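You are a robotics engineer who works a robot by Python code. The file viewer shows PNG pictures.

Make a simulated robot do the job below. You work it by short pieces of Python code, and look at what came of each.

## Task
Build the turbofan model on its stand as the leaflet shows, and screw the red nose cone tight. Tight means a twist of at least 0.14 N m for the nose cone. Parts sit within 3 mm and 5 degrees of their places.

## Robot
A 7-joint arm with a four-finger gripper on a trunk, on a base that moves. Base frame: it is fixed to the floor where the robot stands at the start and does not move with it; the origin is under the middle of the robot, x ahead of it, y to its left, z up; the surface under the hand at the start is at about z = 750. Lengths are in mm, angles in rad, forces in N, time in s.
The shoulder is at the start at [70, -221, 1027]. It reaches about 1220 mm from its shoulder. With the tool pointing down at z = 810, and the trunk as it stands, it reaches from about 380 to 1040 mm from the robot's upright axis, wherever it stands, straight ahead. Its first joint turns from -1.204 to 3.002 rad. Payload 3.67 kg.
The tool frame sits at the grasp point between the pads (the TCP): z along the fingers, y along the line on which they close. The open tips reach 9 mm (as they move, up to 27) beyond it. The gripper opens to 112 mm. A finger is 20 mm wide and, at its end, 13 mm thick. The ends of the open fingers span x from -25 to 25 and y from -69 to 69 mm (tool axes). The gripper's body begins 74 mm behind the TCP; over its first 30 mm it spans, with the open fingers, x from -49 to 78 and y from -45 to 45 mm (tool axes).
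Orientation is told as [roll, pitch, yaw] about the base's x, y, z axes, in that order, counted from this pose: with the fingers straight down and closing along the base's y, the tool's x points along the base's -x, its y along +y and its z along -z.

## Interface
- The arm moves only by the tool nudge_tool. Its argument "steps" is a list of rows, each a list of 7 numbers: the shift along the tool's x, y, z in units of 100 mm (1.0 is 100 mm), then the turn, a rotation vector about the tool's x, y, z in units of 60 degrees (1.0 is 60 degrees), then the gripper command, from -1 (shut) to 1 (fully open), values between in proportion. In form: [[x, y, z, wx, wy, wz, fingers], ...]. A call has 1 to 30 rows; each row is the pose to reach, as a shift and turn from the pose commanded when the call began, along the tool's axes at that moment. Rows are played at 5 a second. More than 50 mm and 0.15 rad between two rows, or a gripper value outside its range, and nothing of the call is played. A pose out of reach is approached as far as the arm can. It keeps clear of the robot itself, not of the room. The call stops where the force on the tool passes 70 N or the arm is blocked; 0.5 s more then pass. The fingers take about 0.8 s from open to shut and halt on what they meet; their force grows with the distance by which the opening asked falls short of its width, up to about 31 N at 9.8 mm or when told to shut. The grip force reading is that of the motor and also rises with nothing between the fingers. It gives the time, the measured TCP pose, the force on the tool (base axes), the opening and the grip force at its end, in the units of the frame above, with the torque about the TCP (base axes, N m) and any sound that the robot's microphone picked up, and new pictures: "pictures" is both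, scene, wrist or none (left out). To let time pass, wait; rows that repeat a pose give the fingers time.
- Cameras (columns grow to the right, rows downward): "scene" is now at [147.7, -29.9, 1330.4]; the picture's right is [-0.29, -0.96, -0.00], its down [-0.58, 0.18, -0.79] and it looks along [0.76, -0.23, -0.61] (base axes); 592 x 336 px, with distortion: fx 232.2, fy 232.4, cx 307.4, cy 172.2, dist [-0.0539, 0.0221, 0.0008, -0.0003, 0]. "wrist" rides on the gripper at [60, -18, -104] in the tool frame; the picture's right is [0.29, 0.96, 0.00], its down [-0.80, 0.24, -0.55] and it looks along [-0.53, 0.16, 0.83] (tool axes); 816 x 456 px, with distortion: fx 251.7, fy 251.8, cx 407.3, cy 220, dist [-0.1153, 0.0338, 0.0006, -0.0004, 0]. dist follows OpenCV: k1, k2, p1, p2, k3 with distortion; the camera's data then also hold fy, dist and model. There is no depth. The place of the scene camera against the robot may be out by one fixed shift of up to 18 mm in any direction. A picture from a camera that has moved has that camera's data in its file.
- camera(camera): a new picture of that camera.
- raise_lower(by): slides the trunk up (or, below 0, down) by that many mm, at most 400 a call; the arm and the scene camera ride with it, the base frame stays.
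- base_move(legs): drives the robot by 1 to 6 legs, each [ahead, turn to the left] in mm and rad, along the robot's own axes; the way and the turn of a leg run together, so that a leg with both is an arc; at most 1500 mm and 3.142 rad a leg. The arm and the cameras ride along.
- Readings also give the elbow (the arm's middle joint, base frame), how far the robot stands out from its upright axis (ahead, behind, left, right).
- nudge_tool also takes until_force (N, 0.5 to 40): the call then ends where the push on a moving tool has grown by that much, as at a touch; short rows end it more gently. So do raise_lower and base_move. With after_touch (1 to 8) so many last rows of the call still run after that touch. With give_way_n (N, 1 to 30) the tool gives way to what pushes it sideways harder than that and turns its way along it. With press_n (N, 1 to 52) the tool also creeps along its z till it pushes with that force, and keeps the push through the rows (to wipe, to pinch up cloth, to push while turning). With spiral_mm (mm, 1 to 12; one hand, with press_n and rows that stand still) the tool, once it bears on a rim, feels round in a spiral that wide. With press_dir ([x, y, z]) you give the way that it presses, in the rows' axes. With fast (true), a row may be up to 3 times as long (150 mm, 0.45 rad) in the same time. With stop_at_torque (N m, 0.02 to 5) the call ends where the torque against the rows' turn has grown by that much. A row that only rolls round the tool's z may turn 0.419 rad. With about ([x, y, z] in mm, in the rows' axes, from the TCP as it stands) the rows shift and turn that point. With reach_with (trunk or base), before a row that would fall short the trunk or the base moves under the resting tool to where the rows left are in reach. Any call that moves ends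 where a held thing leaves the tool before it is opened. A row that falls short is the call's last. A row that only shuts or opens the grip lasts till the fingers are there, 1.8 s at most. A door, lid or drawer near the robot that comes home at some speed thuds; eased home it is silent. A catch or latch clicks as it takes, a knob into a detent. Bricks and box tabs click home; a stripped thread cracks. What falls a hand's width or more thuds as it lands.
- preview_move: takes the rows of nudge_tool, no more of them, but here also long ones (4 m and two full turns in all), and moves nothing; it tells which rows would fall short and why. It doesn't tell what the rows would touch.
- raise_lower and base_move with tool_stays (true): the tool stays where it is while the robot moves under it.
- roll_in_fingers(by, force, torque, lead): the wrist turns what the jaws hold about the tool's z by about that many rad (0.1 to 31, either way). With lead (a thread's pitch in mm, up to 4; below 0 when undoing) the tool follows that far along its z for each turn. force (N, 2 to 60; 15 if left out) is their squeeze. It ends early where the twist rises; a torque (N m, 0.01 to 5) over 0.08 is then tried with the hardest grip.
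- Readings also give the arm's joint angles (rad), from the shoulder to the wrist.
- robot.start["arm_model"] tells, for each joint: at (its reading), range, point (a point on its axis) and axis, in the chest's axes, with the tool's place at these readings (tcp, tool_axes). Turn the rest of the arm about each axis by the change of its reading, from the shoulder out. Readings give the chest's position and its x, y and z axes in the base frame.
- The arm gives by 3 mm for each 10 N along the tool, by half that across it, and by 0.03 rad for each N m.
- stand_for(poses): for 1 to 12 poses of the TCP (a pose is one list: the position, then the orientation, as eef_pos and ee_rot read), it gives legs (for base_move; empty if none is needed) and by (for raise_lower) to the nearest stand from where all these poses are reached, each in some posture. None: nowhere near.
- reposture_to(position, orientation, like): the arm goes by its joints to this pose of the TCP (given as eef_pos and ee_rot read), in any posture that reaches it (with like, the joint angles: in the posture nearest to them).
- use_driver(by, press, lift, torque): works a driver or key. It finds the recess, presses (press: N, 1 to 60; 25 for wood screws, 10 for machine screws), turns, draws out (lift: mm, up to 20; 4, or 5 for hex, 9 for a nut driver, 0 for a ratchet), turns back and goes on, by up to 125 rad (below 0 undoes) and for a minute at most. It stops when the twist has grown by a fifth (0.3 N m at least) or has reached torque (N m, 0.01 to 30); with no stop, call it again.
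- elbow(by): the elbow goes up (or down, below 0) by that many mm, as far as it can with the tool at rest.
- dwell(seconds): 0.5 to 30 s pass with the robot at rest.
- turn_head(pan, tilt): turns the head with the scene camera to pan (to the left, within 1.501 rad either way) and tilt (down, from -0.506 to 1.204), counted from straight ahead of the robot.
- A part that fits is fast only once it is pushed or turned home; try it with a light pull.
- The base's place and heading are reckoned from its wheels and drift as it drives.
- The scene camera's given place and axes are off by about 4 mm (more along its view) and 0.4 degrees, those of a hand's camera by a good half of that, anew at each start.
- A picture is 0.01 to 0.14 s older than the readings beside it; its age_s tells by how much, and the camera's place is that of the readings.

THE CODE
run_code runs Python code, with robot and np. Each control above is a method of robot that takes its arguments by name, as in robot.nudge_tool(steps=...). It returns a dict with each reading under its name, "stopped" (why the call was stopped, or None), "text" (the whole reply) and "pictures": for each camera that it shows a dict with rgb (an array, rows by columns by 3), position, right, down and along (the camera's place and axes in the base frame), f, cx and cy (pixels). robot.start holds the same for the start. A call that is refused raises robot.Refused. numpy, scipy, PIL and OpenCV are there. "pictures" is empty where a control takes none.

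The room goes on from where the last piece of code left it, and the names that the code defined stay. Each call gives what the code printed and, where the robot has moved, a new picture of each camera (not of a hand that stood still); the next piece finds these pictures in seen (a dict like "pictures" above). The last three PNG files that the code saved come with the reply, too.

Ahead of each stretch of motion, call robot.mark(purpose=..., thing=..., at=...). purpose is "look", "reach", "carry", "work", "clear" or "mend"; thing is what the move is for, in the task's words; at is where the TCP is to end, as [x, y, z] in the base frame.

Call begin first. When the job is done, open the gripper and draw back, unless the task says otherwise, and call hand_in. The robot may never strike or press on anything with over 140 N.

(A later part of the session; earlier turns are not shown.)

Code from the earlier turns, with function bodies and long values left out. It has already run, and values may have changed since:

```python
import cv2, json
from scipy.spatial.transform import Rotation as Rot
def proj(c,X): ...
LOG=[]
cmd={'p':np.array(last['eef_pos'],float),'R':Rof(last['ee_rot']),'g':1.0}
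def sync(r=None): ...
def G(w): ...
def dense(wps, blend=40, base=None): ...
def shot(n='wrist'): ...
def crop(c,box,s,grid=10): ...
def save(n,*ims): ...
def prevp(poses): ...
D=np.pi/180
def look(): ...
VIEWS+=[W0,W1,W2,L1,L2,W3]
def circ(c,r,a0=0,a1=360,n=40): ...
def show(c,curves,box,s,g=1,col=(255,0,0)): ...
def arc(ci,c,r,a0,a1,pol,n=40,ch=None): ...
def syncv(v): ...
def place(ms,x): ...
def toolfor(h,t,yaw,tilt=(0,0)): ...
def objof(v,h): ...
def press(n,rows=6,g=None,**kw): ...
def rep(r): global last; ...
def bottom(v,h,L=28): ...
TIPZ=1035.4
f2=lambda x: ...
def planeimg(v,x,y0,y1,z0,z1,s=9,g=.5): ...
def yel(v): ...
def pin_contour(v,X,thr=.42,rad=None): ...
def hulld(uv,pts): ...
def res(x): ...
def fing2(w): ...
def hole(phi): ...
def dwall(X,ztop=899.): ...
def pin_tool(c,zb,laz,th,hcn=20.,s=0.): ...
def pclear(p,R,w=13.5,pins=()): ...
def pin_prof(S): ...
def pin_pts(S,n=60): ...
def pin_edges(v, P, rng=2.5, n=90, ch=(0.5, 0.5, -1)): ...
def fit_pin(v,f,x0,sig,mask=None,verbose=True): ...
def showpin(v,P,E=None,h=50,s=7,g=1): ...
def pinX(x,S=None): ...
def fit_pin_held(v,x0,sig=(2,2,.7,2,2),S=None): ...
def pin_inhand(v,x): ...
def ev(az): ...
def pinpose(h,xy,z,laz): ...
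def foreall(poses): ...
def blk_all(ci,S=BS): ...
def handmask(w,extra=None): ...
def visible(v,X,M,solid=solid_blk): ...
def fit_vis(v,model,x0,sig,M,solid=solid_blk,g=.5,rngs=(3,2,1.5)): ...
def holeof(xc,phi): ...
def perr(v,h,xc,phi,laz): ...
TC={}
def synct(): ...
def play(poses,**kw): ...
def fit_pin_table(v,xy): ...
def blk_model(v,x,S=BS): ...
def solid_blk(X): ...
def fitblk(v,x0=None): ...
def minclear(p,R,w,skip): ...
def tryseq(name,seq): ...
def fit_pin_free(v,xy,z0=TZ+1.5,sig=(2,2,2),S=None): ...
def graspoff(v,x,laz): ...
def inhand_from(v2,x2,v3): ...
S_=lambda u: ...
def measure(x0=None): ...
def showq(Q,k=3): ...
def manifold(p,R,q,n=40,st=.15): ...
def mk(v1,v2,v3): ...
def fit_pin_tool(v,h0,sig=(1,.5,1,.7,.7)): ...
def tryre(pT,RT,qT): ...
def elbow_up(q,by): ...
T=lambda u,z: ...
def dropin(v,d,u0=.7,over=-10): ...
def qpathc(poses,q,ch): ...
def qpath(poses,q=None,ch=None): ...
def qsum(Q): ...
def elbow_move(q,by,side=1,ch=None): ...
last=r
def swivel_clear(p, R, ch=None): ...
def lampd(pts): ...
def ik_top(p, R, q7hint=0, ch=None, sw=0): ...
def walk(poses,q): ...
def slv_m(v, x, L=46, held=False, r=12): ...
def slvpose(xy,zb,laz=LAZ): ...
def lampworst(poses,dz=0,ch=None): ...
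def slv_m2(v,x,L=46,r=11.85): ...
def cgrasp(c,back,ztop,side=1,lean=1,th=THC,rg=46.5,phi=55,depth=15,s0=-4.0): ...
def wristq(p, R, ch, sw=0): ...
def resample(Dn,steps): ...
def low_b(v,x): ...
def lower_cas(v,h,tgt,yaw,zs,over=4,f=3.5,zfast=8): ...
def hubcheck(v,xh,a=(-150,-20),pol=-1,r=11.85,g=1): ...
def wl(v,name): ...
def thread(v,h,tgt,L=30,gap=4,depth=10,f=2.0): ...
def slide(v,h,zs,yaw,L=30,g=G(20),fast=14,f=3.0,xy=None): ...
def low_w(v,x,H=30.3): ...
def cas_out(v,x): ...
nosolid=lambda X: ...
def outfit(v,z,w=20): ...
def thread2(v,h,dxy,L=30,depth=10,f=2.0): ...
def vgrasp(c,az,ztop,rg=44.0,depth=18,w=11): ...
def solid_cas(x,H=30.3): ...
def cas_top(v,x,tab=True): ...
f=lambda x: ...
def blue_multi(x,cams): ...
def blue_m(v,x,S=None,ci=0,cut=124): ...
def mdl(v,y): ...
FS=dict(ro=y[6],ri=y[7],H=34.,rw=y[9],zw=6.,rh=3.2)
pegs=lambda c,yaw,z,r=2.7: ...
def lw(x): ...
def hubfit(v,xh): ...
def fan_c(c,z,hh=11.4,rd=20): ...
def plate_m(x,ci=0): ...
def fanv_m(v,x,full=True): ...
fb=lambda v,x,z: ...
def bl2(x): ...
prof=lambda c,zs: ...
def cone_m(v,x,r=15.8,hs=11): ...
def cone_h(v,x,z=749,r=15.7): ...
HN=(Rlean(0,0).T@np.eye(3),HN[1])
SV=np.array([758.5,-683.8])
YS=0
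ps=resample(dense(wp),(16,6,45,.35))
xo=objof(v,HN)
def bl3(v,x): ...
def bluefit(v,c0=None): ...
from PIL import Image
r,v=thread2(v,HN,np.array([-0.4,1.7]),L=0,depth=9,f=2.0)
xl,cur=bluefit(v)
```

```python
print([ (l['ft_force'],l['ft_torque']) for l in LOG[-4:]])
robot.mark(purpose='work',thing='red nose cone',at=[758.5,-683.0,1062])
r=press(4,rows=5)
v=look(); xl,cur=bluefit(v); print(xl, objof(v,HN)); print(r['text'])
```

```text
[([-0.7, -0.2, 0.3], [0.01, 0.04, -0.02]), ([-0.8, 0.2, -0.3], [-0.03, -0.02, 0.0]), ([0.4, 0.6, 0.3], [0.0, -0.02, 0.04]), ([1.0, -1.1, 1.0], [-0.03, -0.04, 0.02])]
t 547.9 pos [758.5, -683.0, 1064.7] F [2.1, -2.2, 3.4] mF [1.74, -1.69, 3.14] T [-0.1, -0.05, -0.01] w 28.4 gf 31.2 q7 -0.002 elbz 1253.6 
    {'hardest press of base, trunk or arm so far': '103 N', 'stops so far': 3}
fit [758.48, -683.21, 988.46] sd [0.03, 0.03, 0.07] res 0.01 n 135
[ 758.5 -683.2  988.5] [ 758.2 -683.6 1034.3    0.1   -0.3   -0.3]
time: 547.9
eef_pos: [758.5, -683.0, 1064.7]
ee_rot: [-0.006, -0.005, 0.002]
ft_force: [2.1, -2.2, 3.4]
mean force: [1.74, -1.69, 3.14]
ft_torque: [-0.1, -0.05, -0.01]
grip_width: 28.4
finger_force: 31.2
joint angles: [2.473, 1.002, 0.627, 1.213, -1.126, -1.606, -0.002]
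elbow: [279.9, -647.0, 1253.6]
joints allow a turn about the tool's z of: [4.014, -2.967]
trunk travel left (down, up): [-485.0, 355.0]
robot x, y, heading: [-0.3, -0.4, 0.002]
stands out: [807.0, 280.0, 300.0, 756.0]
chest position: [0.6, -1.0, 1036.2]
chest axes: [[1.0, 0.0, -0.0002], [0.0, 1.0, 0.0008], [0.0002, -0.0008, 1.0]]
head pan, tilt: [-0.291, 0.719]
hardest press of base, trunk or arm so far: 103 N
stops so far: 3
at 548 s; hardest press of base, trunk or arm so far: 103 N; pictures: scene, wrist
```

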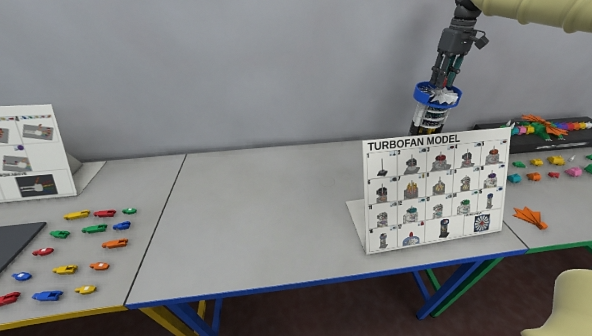

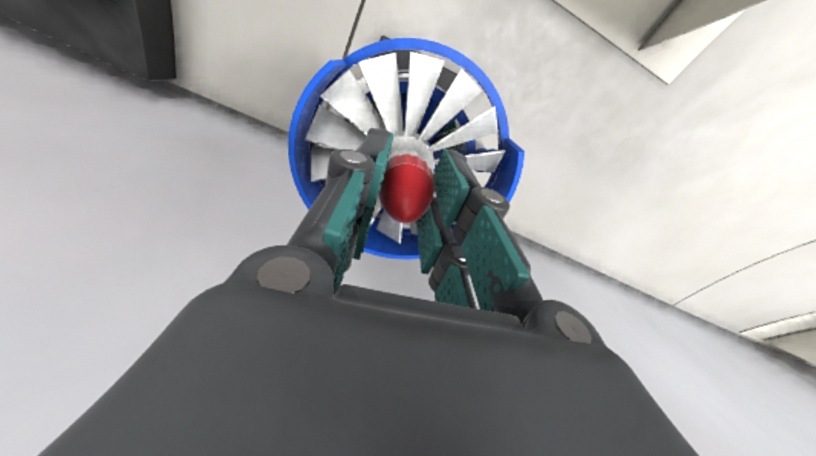

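```python
r=press(5,rows=3,spiral_mm=2)
v=look(); xl,cur=bluefit(v); print(xl, objof(v,HN)); print(r['text'])
```

```text
t 550.5 pos [758.9, -683.4, 1059.2] F [-1.2, 1.9, 1.7] mF [1.54, -1.1, 2.97] T [-0.04, -0.04, 0.0] w 28.4 gf 30.7 q7 -0.009 elbz 1248.1 STOP stopped in row 3: it sank and bears again, or is held from two sides; the commanded pose is now the measured o
    {'the tool went since the first touch': [0.9, -0.9, -6.1], 'hardest press of base, trunk or arm so far': '103 N', 'stops so far': 3}
fit [758.22, -682.66, 988.89] sd [0.03, 0.03, 0.06] res 0.01 n 135
[ 758.2 -682.7  988.9] [ 758.7 -683.7 1028.6    0.2    0.     0. ]
time: 550.5
eef_pos: [758.9, -683.4, 1059.2]
ee_rot: [0.0, 0.0, 0.003]
ft_force: [-1.2, 1.9, 1.7]
mean force: [1.54, -1.1, 2.97]
ft_torque: [-0.04, -0.04, 0.0]
grip_width: 28.4
finger_force: 30.7
joint angles: [2.464, 1.002, 0.621, 1.208, -1.117, -1.6, -0.009]
elbow: [279.8, -649.7, 1248.1]
joints allow a turn about the tool's z of: [4.014, -2.967]
the tool went since the first touch: [0.9, -0.9, -6.1]
trunk travel left (down, up): [-485.0, 355.0]
robot x, y, heading: [-0.3, -0.4, 0.002]
stands out: [809.0, 280.0, 300.0, 757.0]
chest position: [0.5, -0.8, 1036.1]
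chest axes: [[1.0, 0.0001, -0.0001], [-0.0001, 1.0, 0.0006], [0.0001, -0.0006, 1.0]]
head pan, tilt: [-0.291, 0.719]
hardest press of base, trunk or arm so far: 103 N
stops so far: 3
stopped in row 3: it sank and bears again, or is held from two sides; the commanded pose is now the measured one
at 550 s; hardest press of base, trunk or arm so far: 103 N; pictures: scene, wrist
```

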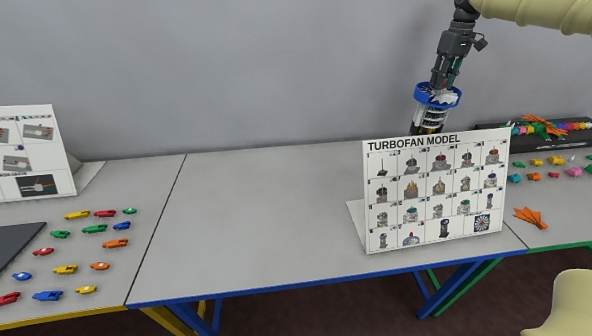

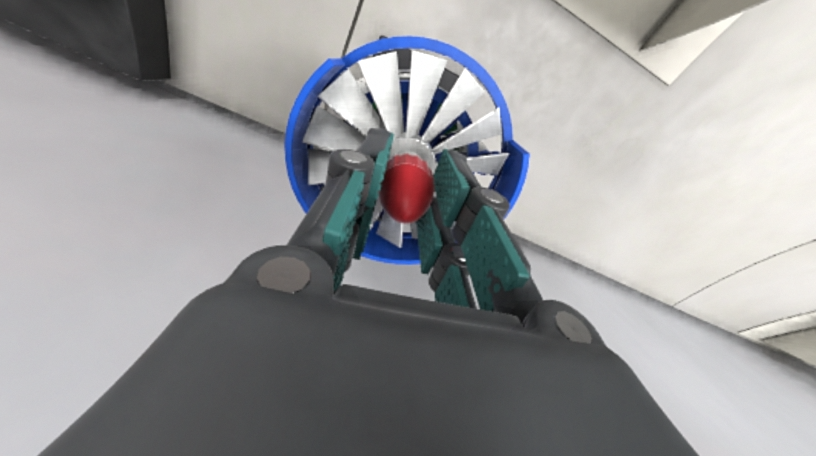

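```python
rows=[[0,0,0,0,0,a/(np.pi/3),-1] for a in np.linspace(0.3,2.4,8)]
pv=robot.preview_move(steps=rows); print(pv['text'][:600])
robot.mark(purpose='work',thing='red nose cone',at=[758.9,-683.4,1058.5])
z0=last['eef_pos'][2]
r=robot.nudge_tool(steps=rows,press_n=4,about=[0,-0.4,30],stop_at_torque=0.15); rep(r); sync(r)
print(r['text'])
v=look(); xl,cur=bluefit(v); print(xl, objof(v,HN))
```

```text
every row is in reach
t 552.8 pos [758.6, -683.6, 1058.7] F [-4.1, 4.1, 5.2] mF None T [-0.01, 0.06, 0.03] w 28.4 gf 30.6 q7 2.25 elbz 1336.9 
    {'hardest press of base, trunk or arm so far': '103 N', 'stops so far': 3}
time: 552.8
eef_pos: [758.6, -683.6, 1058.7]
ee_rot: [-0.004, 0.004, -2.398]
ft_force: [-4.1, 4.1, 5.2]
ft_torque: [-0.01, 0.06, 0.03]
grip_width: 28.4
finger_force: 30.6
joint angles: [2.599, 0.798, 0.171, 1.206, -0.773, -1.407, 2.25]
elbow: [291.8, -591.7, 1336.9]
joints allow a turn about the tool's z of: [1.745, -5.411]
trunk travel left (down, up): [-485.0, 355.0]
robot x, y, heading: [-0.3, -0.4, 0.002]
stands out: [811.0, 280.0, 300.0, 734.0]
chest position: [-0.8, 0.0, 1036.1]
chest axes: [[1.0, 0.0, 0.0004], [0.0, 1.0, 0.0001], [-0.0004, -0.0001, 1.0]]
head pan, tilt: [-0.291, 0.719]
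hardest press of base, trunk or arm so far: 103 N
stops so far: 3
fit [757.73, -682.47, 989.26] sd [0.03, 0.03, 0.09] res 0.01 n 130
[ 757.7 -682.5  989.3] [ 757.9 -683.3 1028.3 -137.4    0.3    0. ]
at 553 s; hardest press of base, trunk or arm so far: 103 N; pictures: scene, wrist
```

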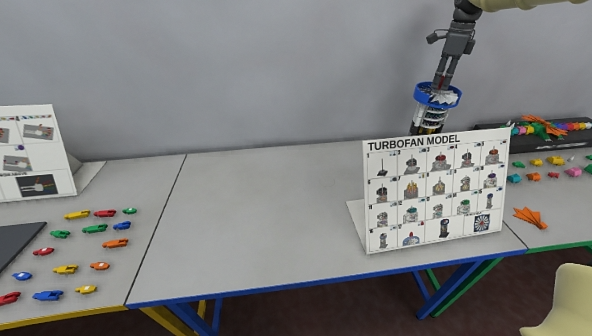

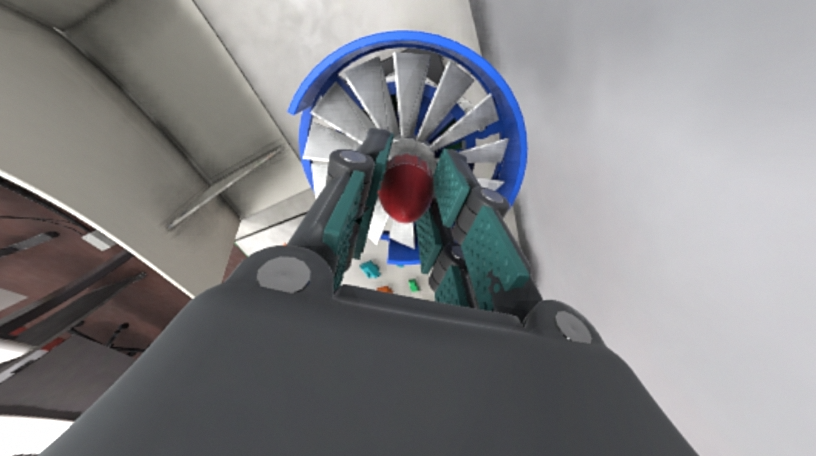

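```python
robot.mark(purpose='work',thing='red nose cone',at=[758.0,-683.0,1054.5])
d=cmd['R'].T@np.array([-0.6,0.6,0.4])
r=robot.nudge_tool(steps=[[*(d/100),0,0,0,-1]]); rep(r); sync(r)
r=robot.roll_in_fingers(by=18,lead=1.25,torque=0.22); rep(r); sync(r); print(r['text'])
v=look(); xl,cur=bluefit(v); print(xl, objof(v,HN))
save('w.png',crop(v,(330,100,490,250),6))
```

```text
t 553.2 pos [758.6, -683.6, 1058.7] F [-1.0, -0.7, 4.2] mF None T [0.02, -0.04, 0.02] w 28.4 gf 31.1 q7 2.264 elbz 1330.8 
    {'hardest press of base, trunk or arm so far': '103 N', 'stops so far': 3}
t 615.8 pos [758.0, -682.3, 1053.2] F [0.3, -0.3, 0.2] mF [0.22, -0.33, -0.21] T [0.02, 0.02, 0.01] w 41.8 gf 0.2 q7 0.942 elbz 1404.7 
    {'hardest press of base, trunk or arm so far': '103 N', 'stops so far': 3, 'fingers rolled': 17.994, 'strokes': 7}
time: 615.8
eef_pos: [758.0, -682.3, 1053.2]
ee_rot: [-0.009, 0.011, -1.575]
ft_force: [0.3, -0.3, 0.2]
mean force: [0.22, -0.33, -0.21]
ft_torque: [0.02, 0.02, 0.01]
grip_width: 41.8
finger_force: 0.2
joint angles: [2.501, 0.34, -0.518, 1.208, 0.072, -1.236, 0.942]
elbow: [386.4, -414.6, 1404.7]
trunk travel left (down, up): [-484.0, 356.0]
robot x, y, heading: [-0.3, -0.4, 0.002]
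stands out: [824.0, 280.0, 300.0, 749.0]
chest position: [0.6, -0.8, 1035.8]
chest axes: [[1.0, 0.0, -0.0003], [0.0, 1.0, 0.0007], [0.0003, -0.0007, 1.0]]
head pan, tilt: [-0.291, 0.719]
hardest press of base, trunk or arm so far: 103 N
stops so far: 3
fingers rolled: 17.994
strokes: 7
fit [757.7, -682.84, 988.53] sd [0.03, 0.03, 0.06] res 0.0 n 139
[ 757.7 -682.8  988.5] [ 757.  -682.3 1022.7  -90.3    0.6    0.5]
at 616 s; hardest press of base, trunk or arm so far: 103 N; pictures: scene, wrist, w.png
```

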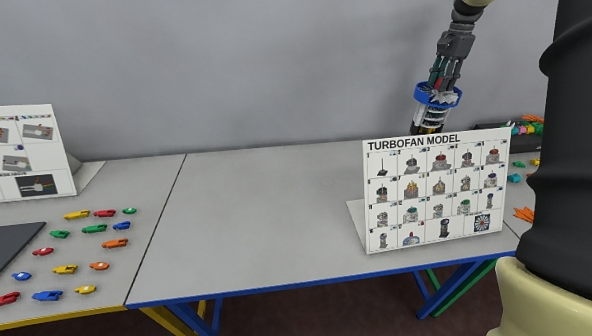

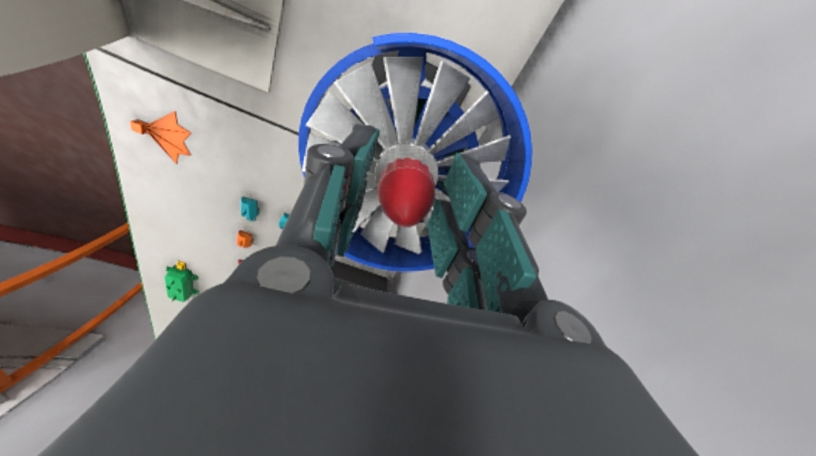

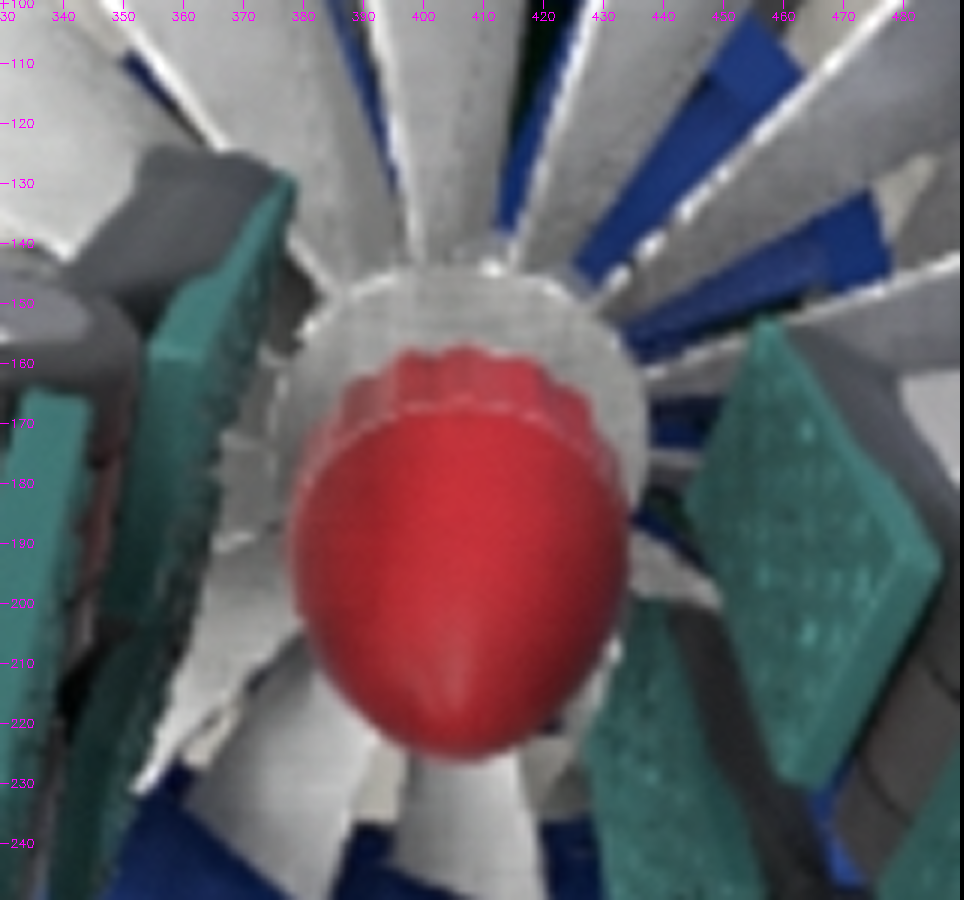

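```python
VN5=v
def conepts(c0,zb,n=90):
    a=np.linspace(0,2*np.pi,n)
    return [np.c_[c0[0]+15.7*np.cos(a),c0[1]+15.7*np.sin(a),np.full(n,zb)], np.c_[c0[0]+15.7*np.cos(a),c0[1]+15.7*np.sin(a),np.full(n,zb+14)], np.array([[c0[0],c0[1],zb+40]])]
vp=VIEWS[-3]; op=objof(vp,HN); print(op)
ims=[show(vp,conepts(op,op[2]),(360,130,450,240),7)]
for dz in (0,2):
    ims.append(show(v,conepts(xl,xl[2]+34+dz),(360,130,450,240),7,col=(0,255,0)))
save('w.png',*ims)
```

```text
[ 758.7 -683.7 1028.6    0.2    0.     0. ]
at 616 s; hardest press of base, trunk or arm so far: 103 N; pictures: w.png
```

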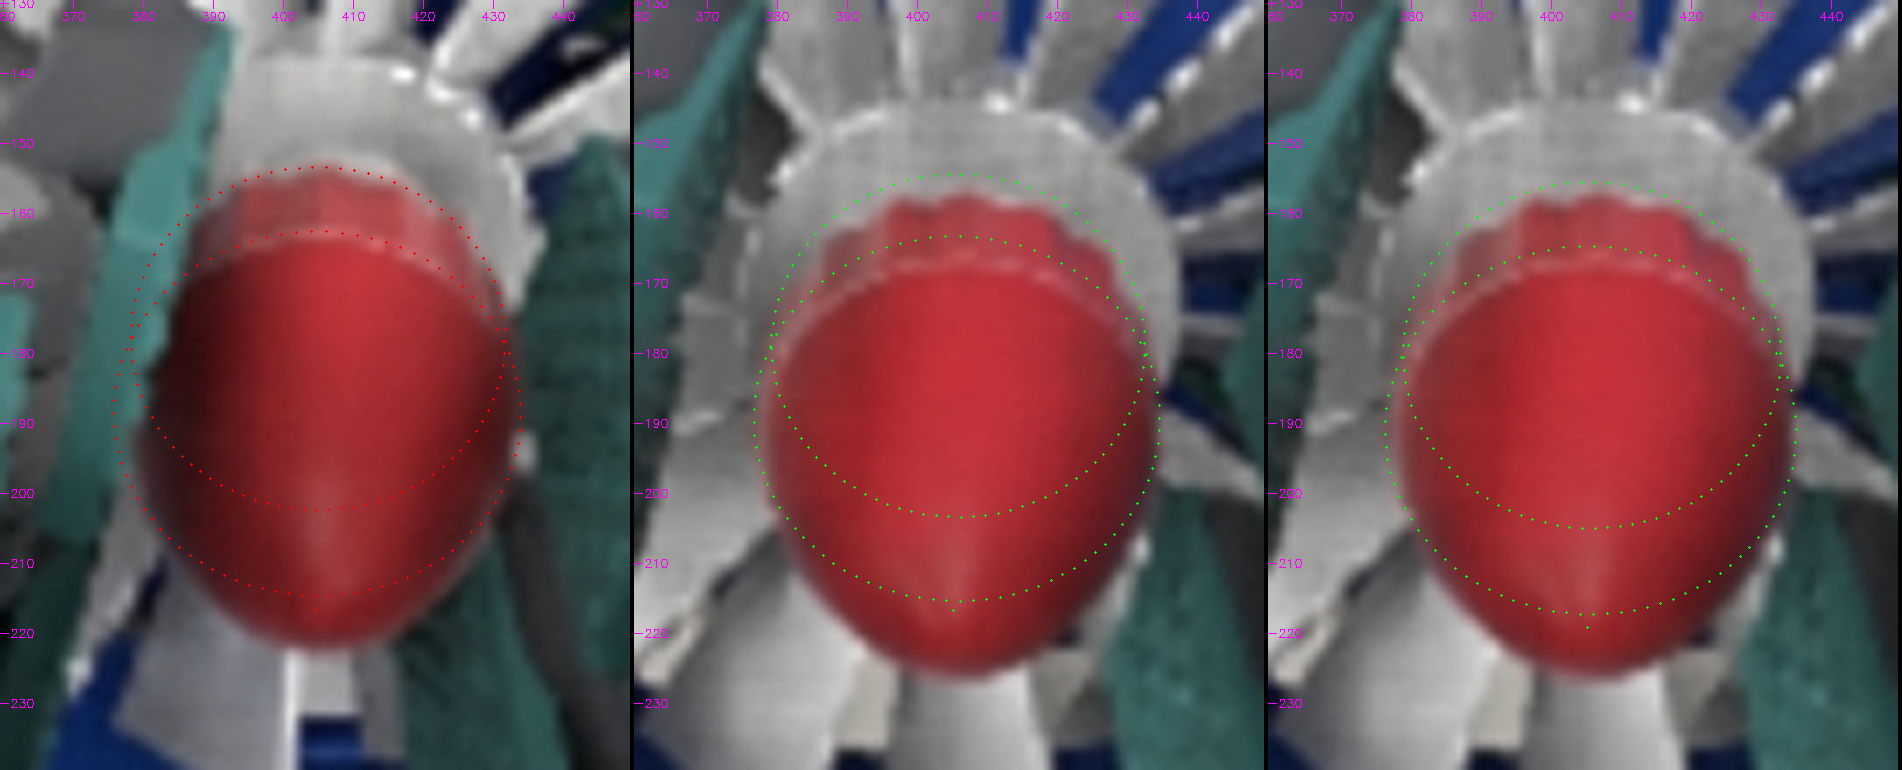

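```python
robot.mark(purpose='work',thing='red nose cone',at=[758.0,-682.5,1051.5])
r=robot.roll_in_fingers(by=16,lead=1.25,torque=0.22); rep(r); sync(r); print(r['text'])
v=look(); xl,cur=bluefit(v); print(xl, objof(v,HN))
save('w.png',*[show(v,conepts(xl,xl[2]+34+dz),(360,130,450,240),7,col=(0,255,0)) for dz in (0,2)])
```

```text
t 638.4 pos [759.1, -682.9, 1055.0] F [0.8, -0.1, -0.5] mF [-0.09, -0.43, -0.2] T [-0.03, 0.02, -0.01] w 42.6 gf 0.1 q7 1.33 elbz 1397.7 STOP the twist at the wrist rose to the torque asked for
    {'hardest press of base, trunk or arm so far': '103 N', 'stops so far': 3, 'fingers rolled': 4.381, 'strokes': 4}
time: 638.4
eef_pos: [759.1, -682.9, 1055.0]
ee_rot: [-0.015, 0.01, -2.06]
ft_force: [0.8, -0.1, -0.5]
mean force: [-0.09, -0.43, -0.2]
ft_torque: [-0.03, 0.02, -0.01]
grip_width: 42.6
finger_force: 0.1
joint angles: [2.452, 0.274, -0.632, 1.201, 0.227, -1.257, 1.33]
elbow: [406.7, -381.2, 1397.7]
trunk travel left (down, up): [-484.0, 356.0]
robot x, y, heading: [-0.3, -0.4, 0.002]
stands out: [825.0, 280.0, 300.0, 751.0]
chest position: [0.6, -0.8, 1035.8]
chest axes: [[1.0, 0.0, -0.0003], [0.0, 1.0, 0.0006], [0.0003, -0.0006, 1.0]]
head pan, tilt: [-0.291, 0.719]
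hardest press of base, trunk or arm so far: 103 N
stops so far: 3
fingers rolled: 4.381
strokes: 4
stopped: the twist at the wrist rose to the torque asked for
fit [757.7, -682.3, 989.23] sd [0.03, 0.03, 0.08] res 0.01 n 134
[ 757.7 -682.3  989.2] [ 758.1 -681.9 1024.7 -118.     0.9    0.4]
at 638 s; hardest press of base, trunk or arm so far: 103 N; pictures: scene, wrist, w.png
```

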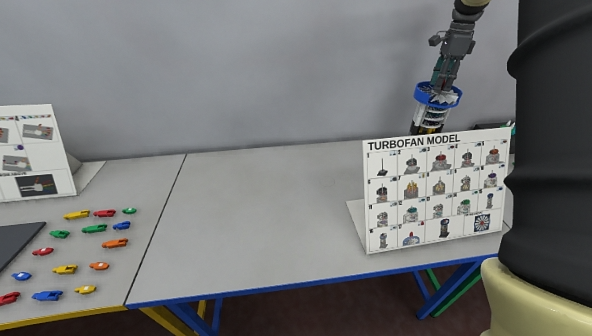

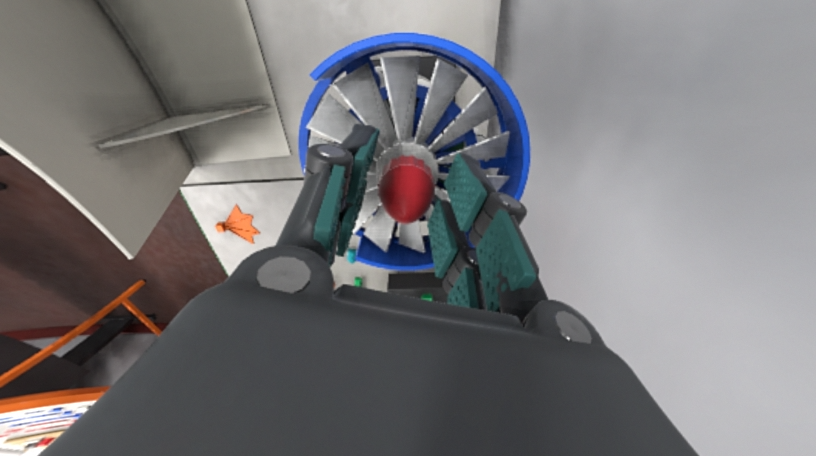

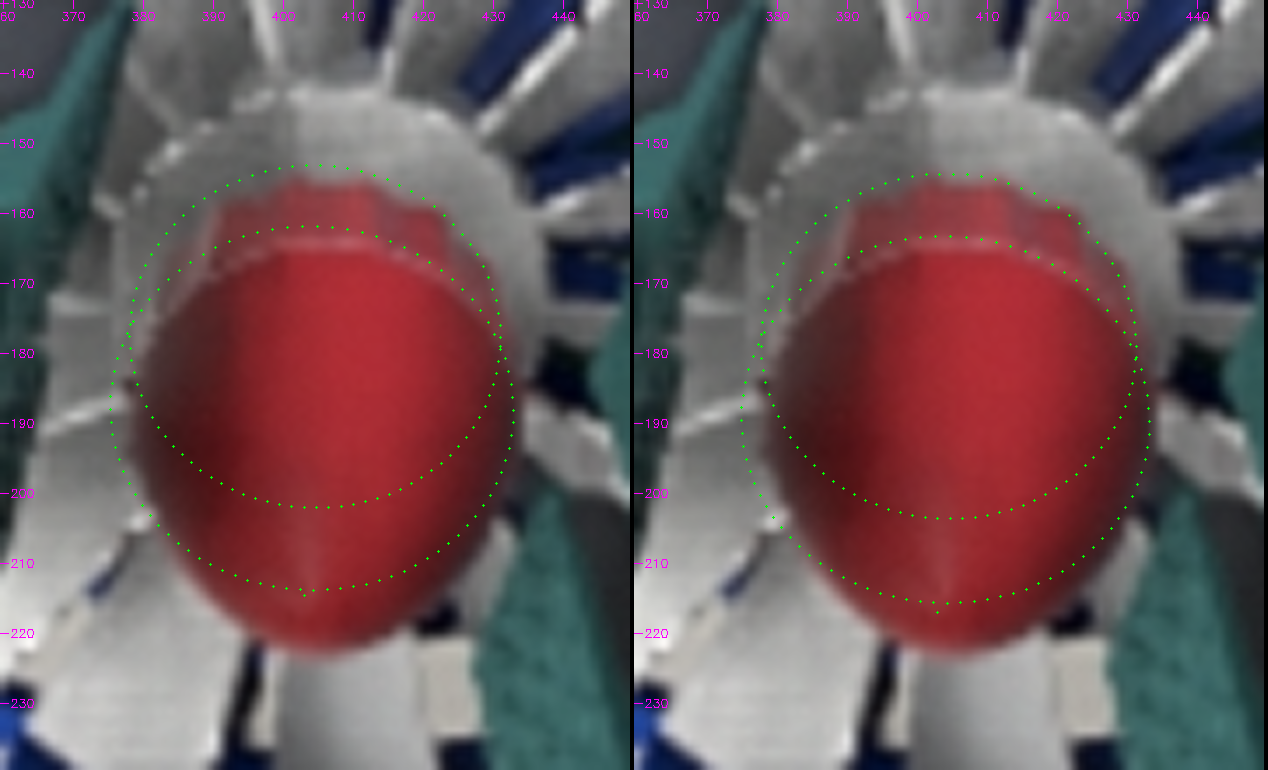

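```python
VN6=v
def predcam(v,p,R):
    c=dict(v); M=R@v['tR'].T
    c['position']=p+M@(np.array(v['position'])-v['tp'])
    for k in ('right','down','along'): c[k]=M@np.array(v[k])
    return c
R1=v['tR']
for p in ([700,-545,1150],[690,-560,1130],[715,-560,1120]):
    c=predcam(v,np.array(p,float),R1)
    print(p,proj(c,np.array([[758,-683,1063],[758,-683,1023],[758,-683,760]])).round(0).tolist())
m=handmask(112); print(m.shape, m.dtype); Image.fromarray((m>0).astype(np.uint8)*255).save('m.png')
```

```text
[700, -545, 1150] [[486.0, 267.0], [478.0, 244.0], [449.0, 164.0]]
[690, -560, 1130] [[502.0, 269.0], [491.0, 243.0], [455.0, 160.0]]
[715, -560, 1120] [[478.0, 280.0], [470.0, 253.0], [443.0, 164.0]]
(456, 816) uint8
at 638 s; hardest press of base, trunk or arm so far: 103 N; pictures: m.png
```

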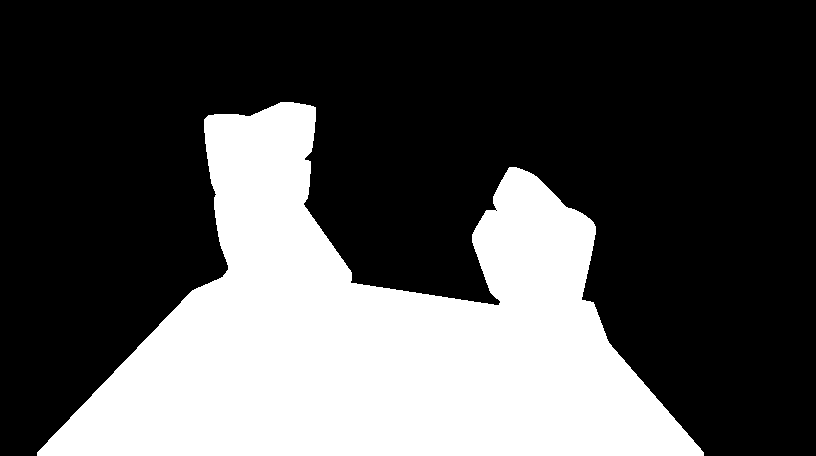

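```python
syncv(v); TC.update(p=cmd['p'].copy(),R=cmd['R'].copy()); cmd['g']=G(43)
p0=cmd['p'].copy(); R0n=cmd['R'].copy()
Rend=Rot.from_euler('z',-62*D).as_matrix()@np.diag([-1.,1,-1])
pend=np.array([655.,-580,1145])
c=predcam(v,pend,Rend); print(proj(c,np.array([[758,-683,1063],[758,-683,1023],[758,-683,760]])).round(0).tolist())
Dn=dense([(p0+[0,0,62],R0n,G(70),14),(pend,Rend,1.0)])
ps=resample(Dn,(12,14,42,0.45)); prevp(ps)
print(len(ps),[np.round(p[0]).tolist() for p in ps])
robot.mark(purpose='clear',thing='red nose cone',at=pend.tolist())
r=play(ps)
v=look(); VN7=v; xl,cur=bluefit(v); print(xl)
Image.fromarray(v['rgb']).resize((1632,912),Image.LANCZOS).save('w.png')
```

```text
[[407.0, 283.0], [407.0, 258.0], [407.0, 171.0]]
every row is in reach
11 [[759.0, -683.0, 1070.0], [759.0, -683.0, 1094.0], [752.0, -676.0, 1119.0], [738.0, -663.0, 1123.0], [725.0, -649.0, 1126.0], [711.0, -636.0, 1130.0], [698.0, -623.0, 1133.0], [685.0, -609.0, 1137.0], [671.0, -596.0, 1141.0], [661.0, -586.0, 1143.0], [655.0, -580.0, 1145.0]]
t 641.2 pos [656.2, -580.3, 1145.5] F [-0.7, -0.4, 0.7] mF None T [0.02, -0.03, -0.01] w 111.8 gf 0.0 q7 0.581 elbz 1506.5 
    {'hardest press of base, trunk or arm so far': '103 N', 'stops so far': 3}
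fit [755.87, -682.11, 990.38] sd [0.15, 0.13, 0.2] res 0.25 n 166
[ 755.9 -682.1  990.4]
at 641 s; hardest press of base, trunk or arm so far: 103 N; pictures: scene, wrist, w.png
```

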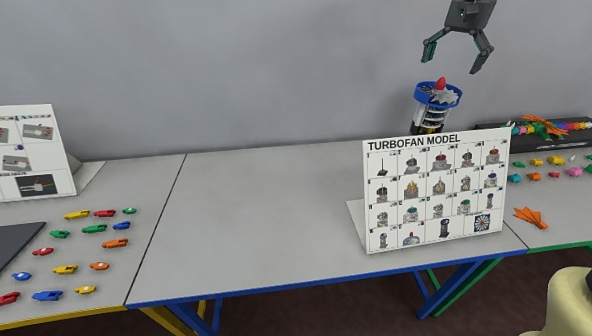

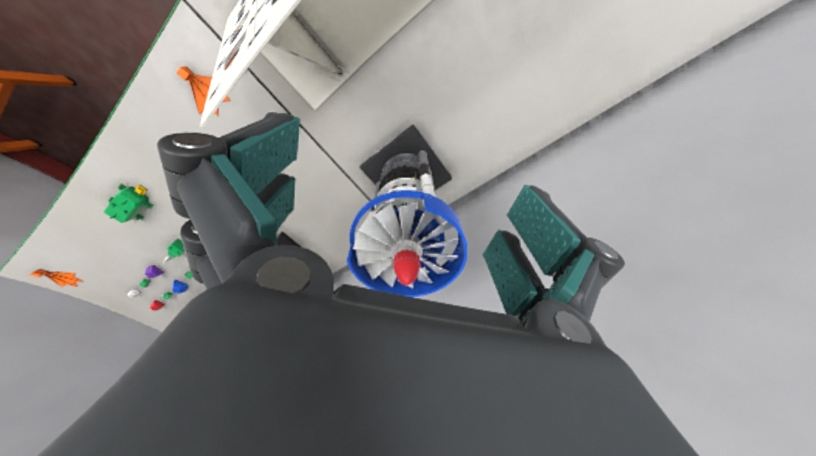

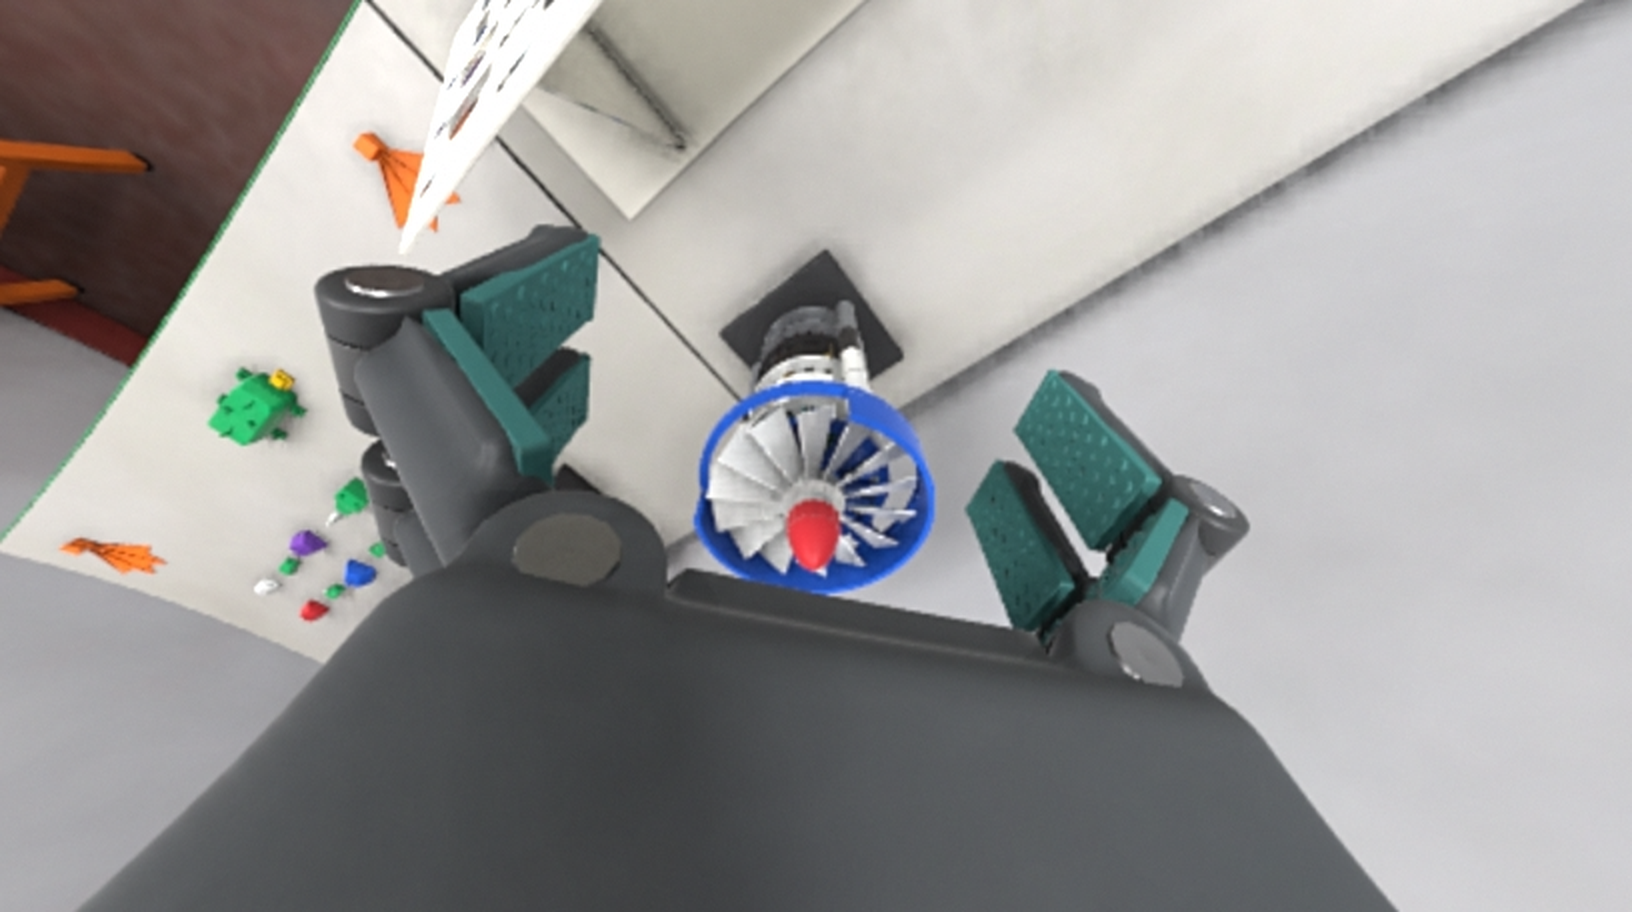

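```python
c0=np.array([757.5,-682.5])
def model(c0,zb,z0=989):
    return [circ((*c0,z0+22.6),20,0,360,40),circ((*c0,zb),15.7,0,360,40),circ((*c0,zb+14),15.7,0,360,40),np.array([[c0[0],c0[1],zb+40]])]
Rz=Rot.from_euler('z',-8*D).as_matrix()
# plate corners from picture
def hit(c,uv,z):
    K=np.array([[c['f'],0,c['cx']],[0,c.get('fy',c['f']),c['cy']],[0,0,1]]); n=cv2.undistortPointsIter(np.array([[uv]],float),K,np.array(c['dist']),None,None,(3,50,1e-9))[0,0]
    d=n[0]*np.array(c['right'])+n[1]*np.array(c['down'])+np.array(c['along']); p=np.array(c['position']); return p+d*(z-p[2])/d[2]
cs=[hit(v,uv,755) for uv in [(360,166.3),(412.7,125),(451.5,176.5)]]
print(np.round(cs,1)); e1=cs[1]-cs[0]; e2=cs[2]-cs[1]
print('centre',(cs[0]+cs[2])/2,'yaw',np.arctan2(e1[1],e1[0])/D-90,np.arctan2(e2[1],e2[0])/D)
ims=[crop(v,(375,225,440,295),10),show(v,model(xl[:2],xl[2]+34,xl[2]),(375,225,440,295),10,col=(0,255,0))]
save('w.png',*ims)
s=shot('scene'); save('s.png',crop(s,(400,60,480,145),10),crop(v,(340,115,480,300),5))
```

```text
[[ 682.5 -745.6  755. ]
 [ 701.  -608.9  755. ]
 [ 836.7 -626.2  755. ]]
centre [ 759.6 -685.9  755. ] yaw -7.731034297784632 -7.26791997519862
at 641 s; hardest press of base, trunk or arm so far: 103 N; pictures: w.png, s.png
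```

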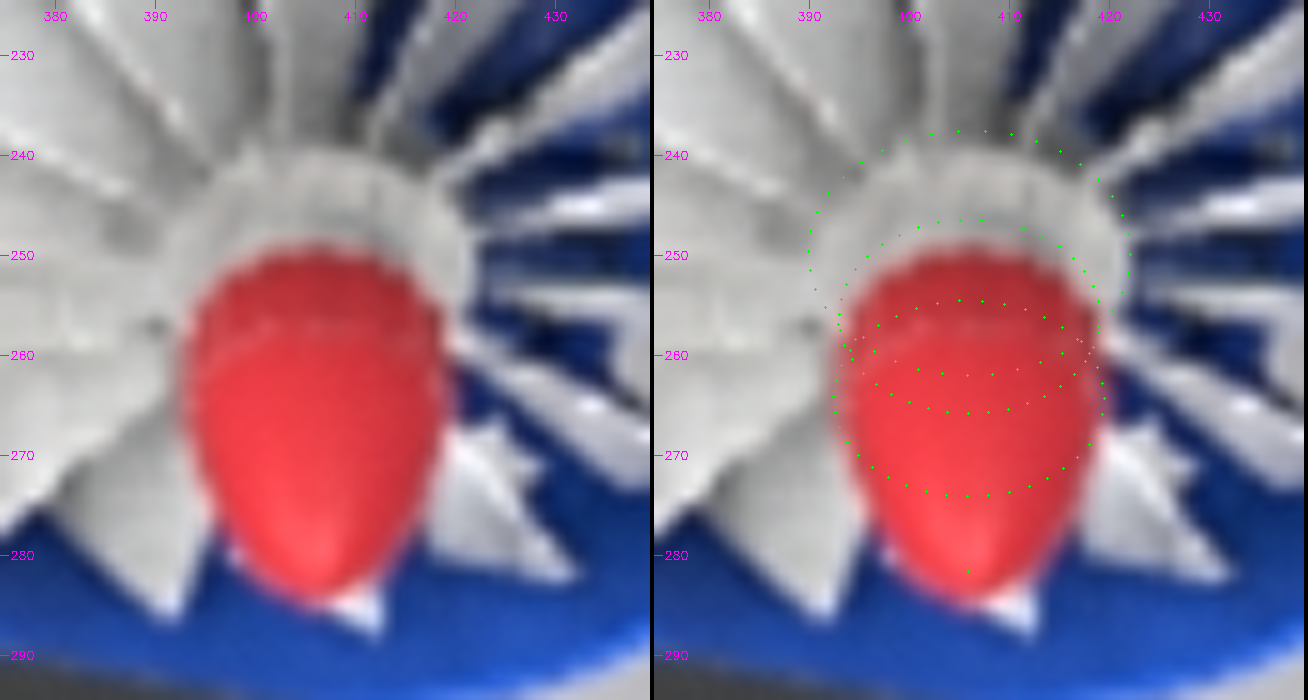

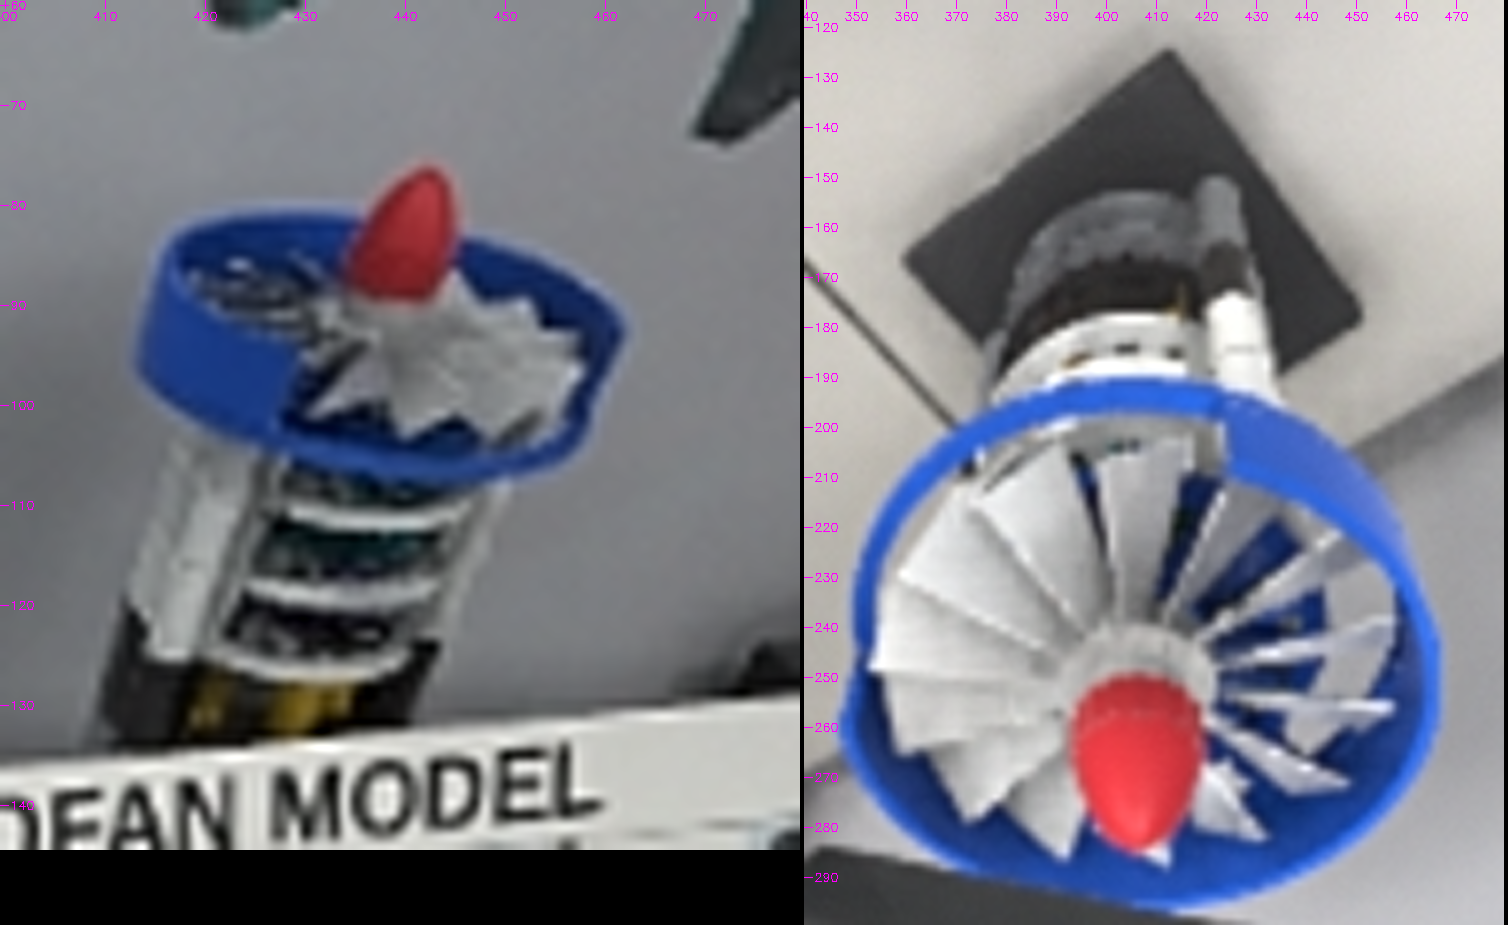

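```python
s0=robot.start['pictures']['scene']
Image.fromarray(np.vstack([cv2.resize(s0['rgb'],None,fx=2,fy=2,interpolation=cv2.INTER_CUBIC),cv2.resize(s['rgb'],None,fx=2,fy=2,interpolation=cv2.INTER_CUBIC)])).save('s.png')
print(s0['position'],s['position'],last['grip_width'],last['eef_pos'])
```

```text
[ 147.7  -29.9 1330.4] [ 144.8  -29.3 1332.9] 111.8 [656.2, -580.3, 1145.5]
at 641 s; hardest press of base, trunk or arm so far: 103 N; pictures: s.png
```

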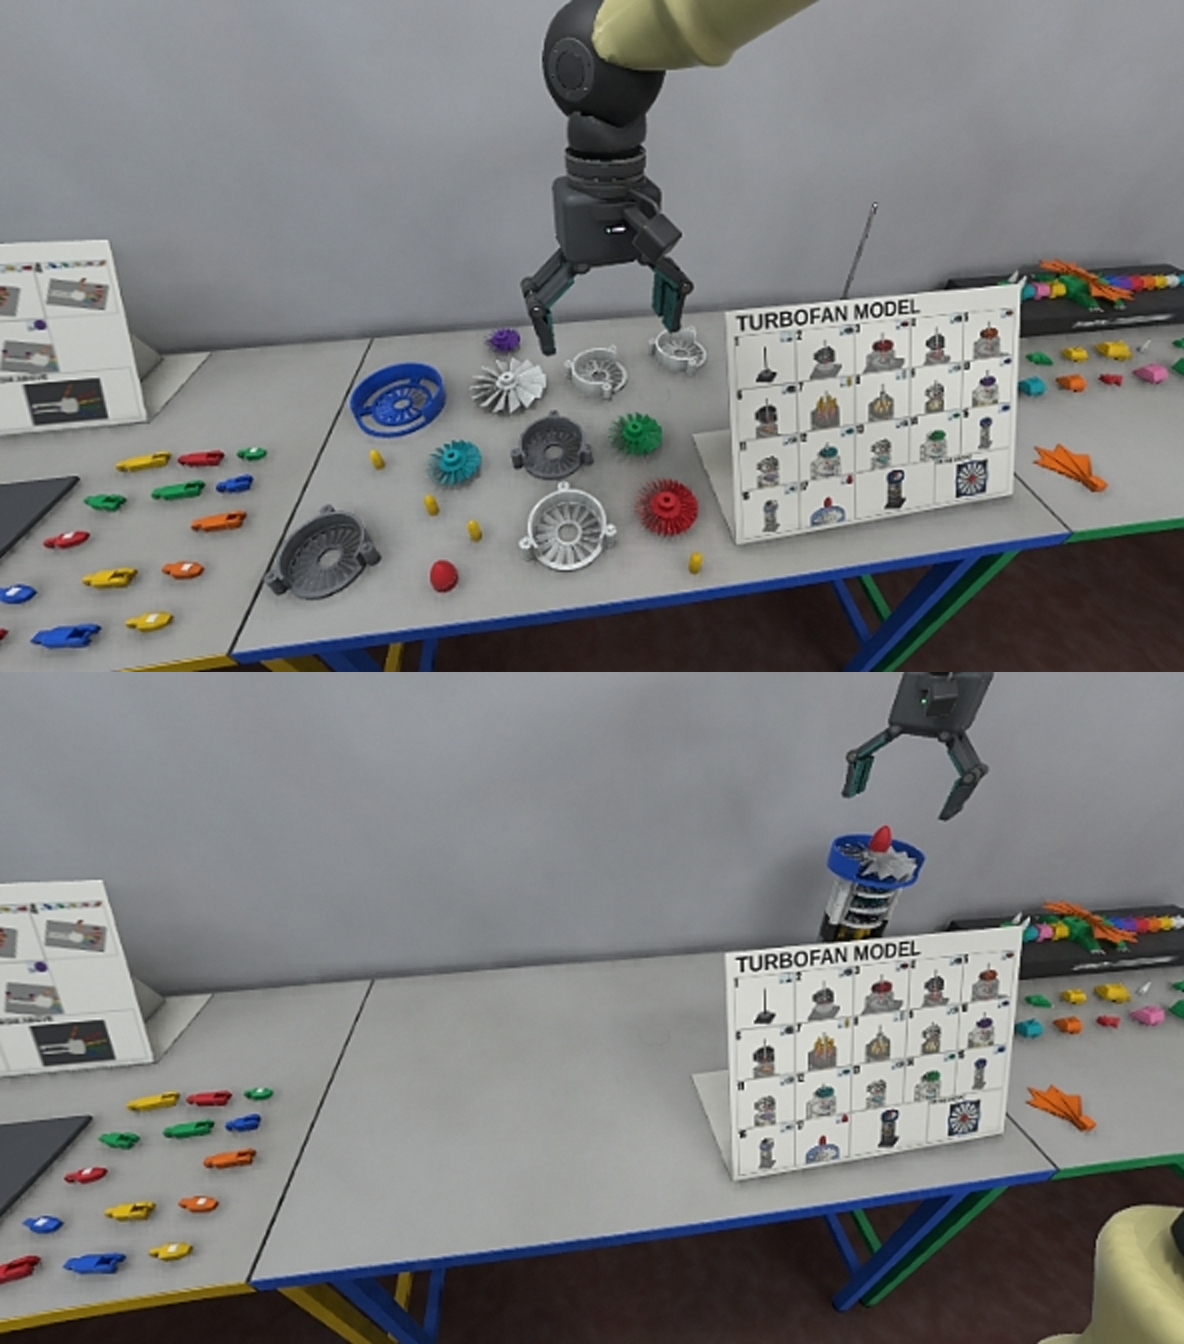

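Request:
hand_in()

```text
Handed in.
```

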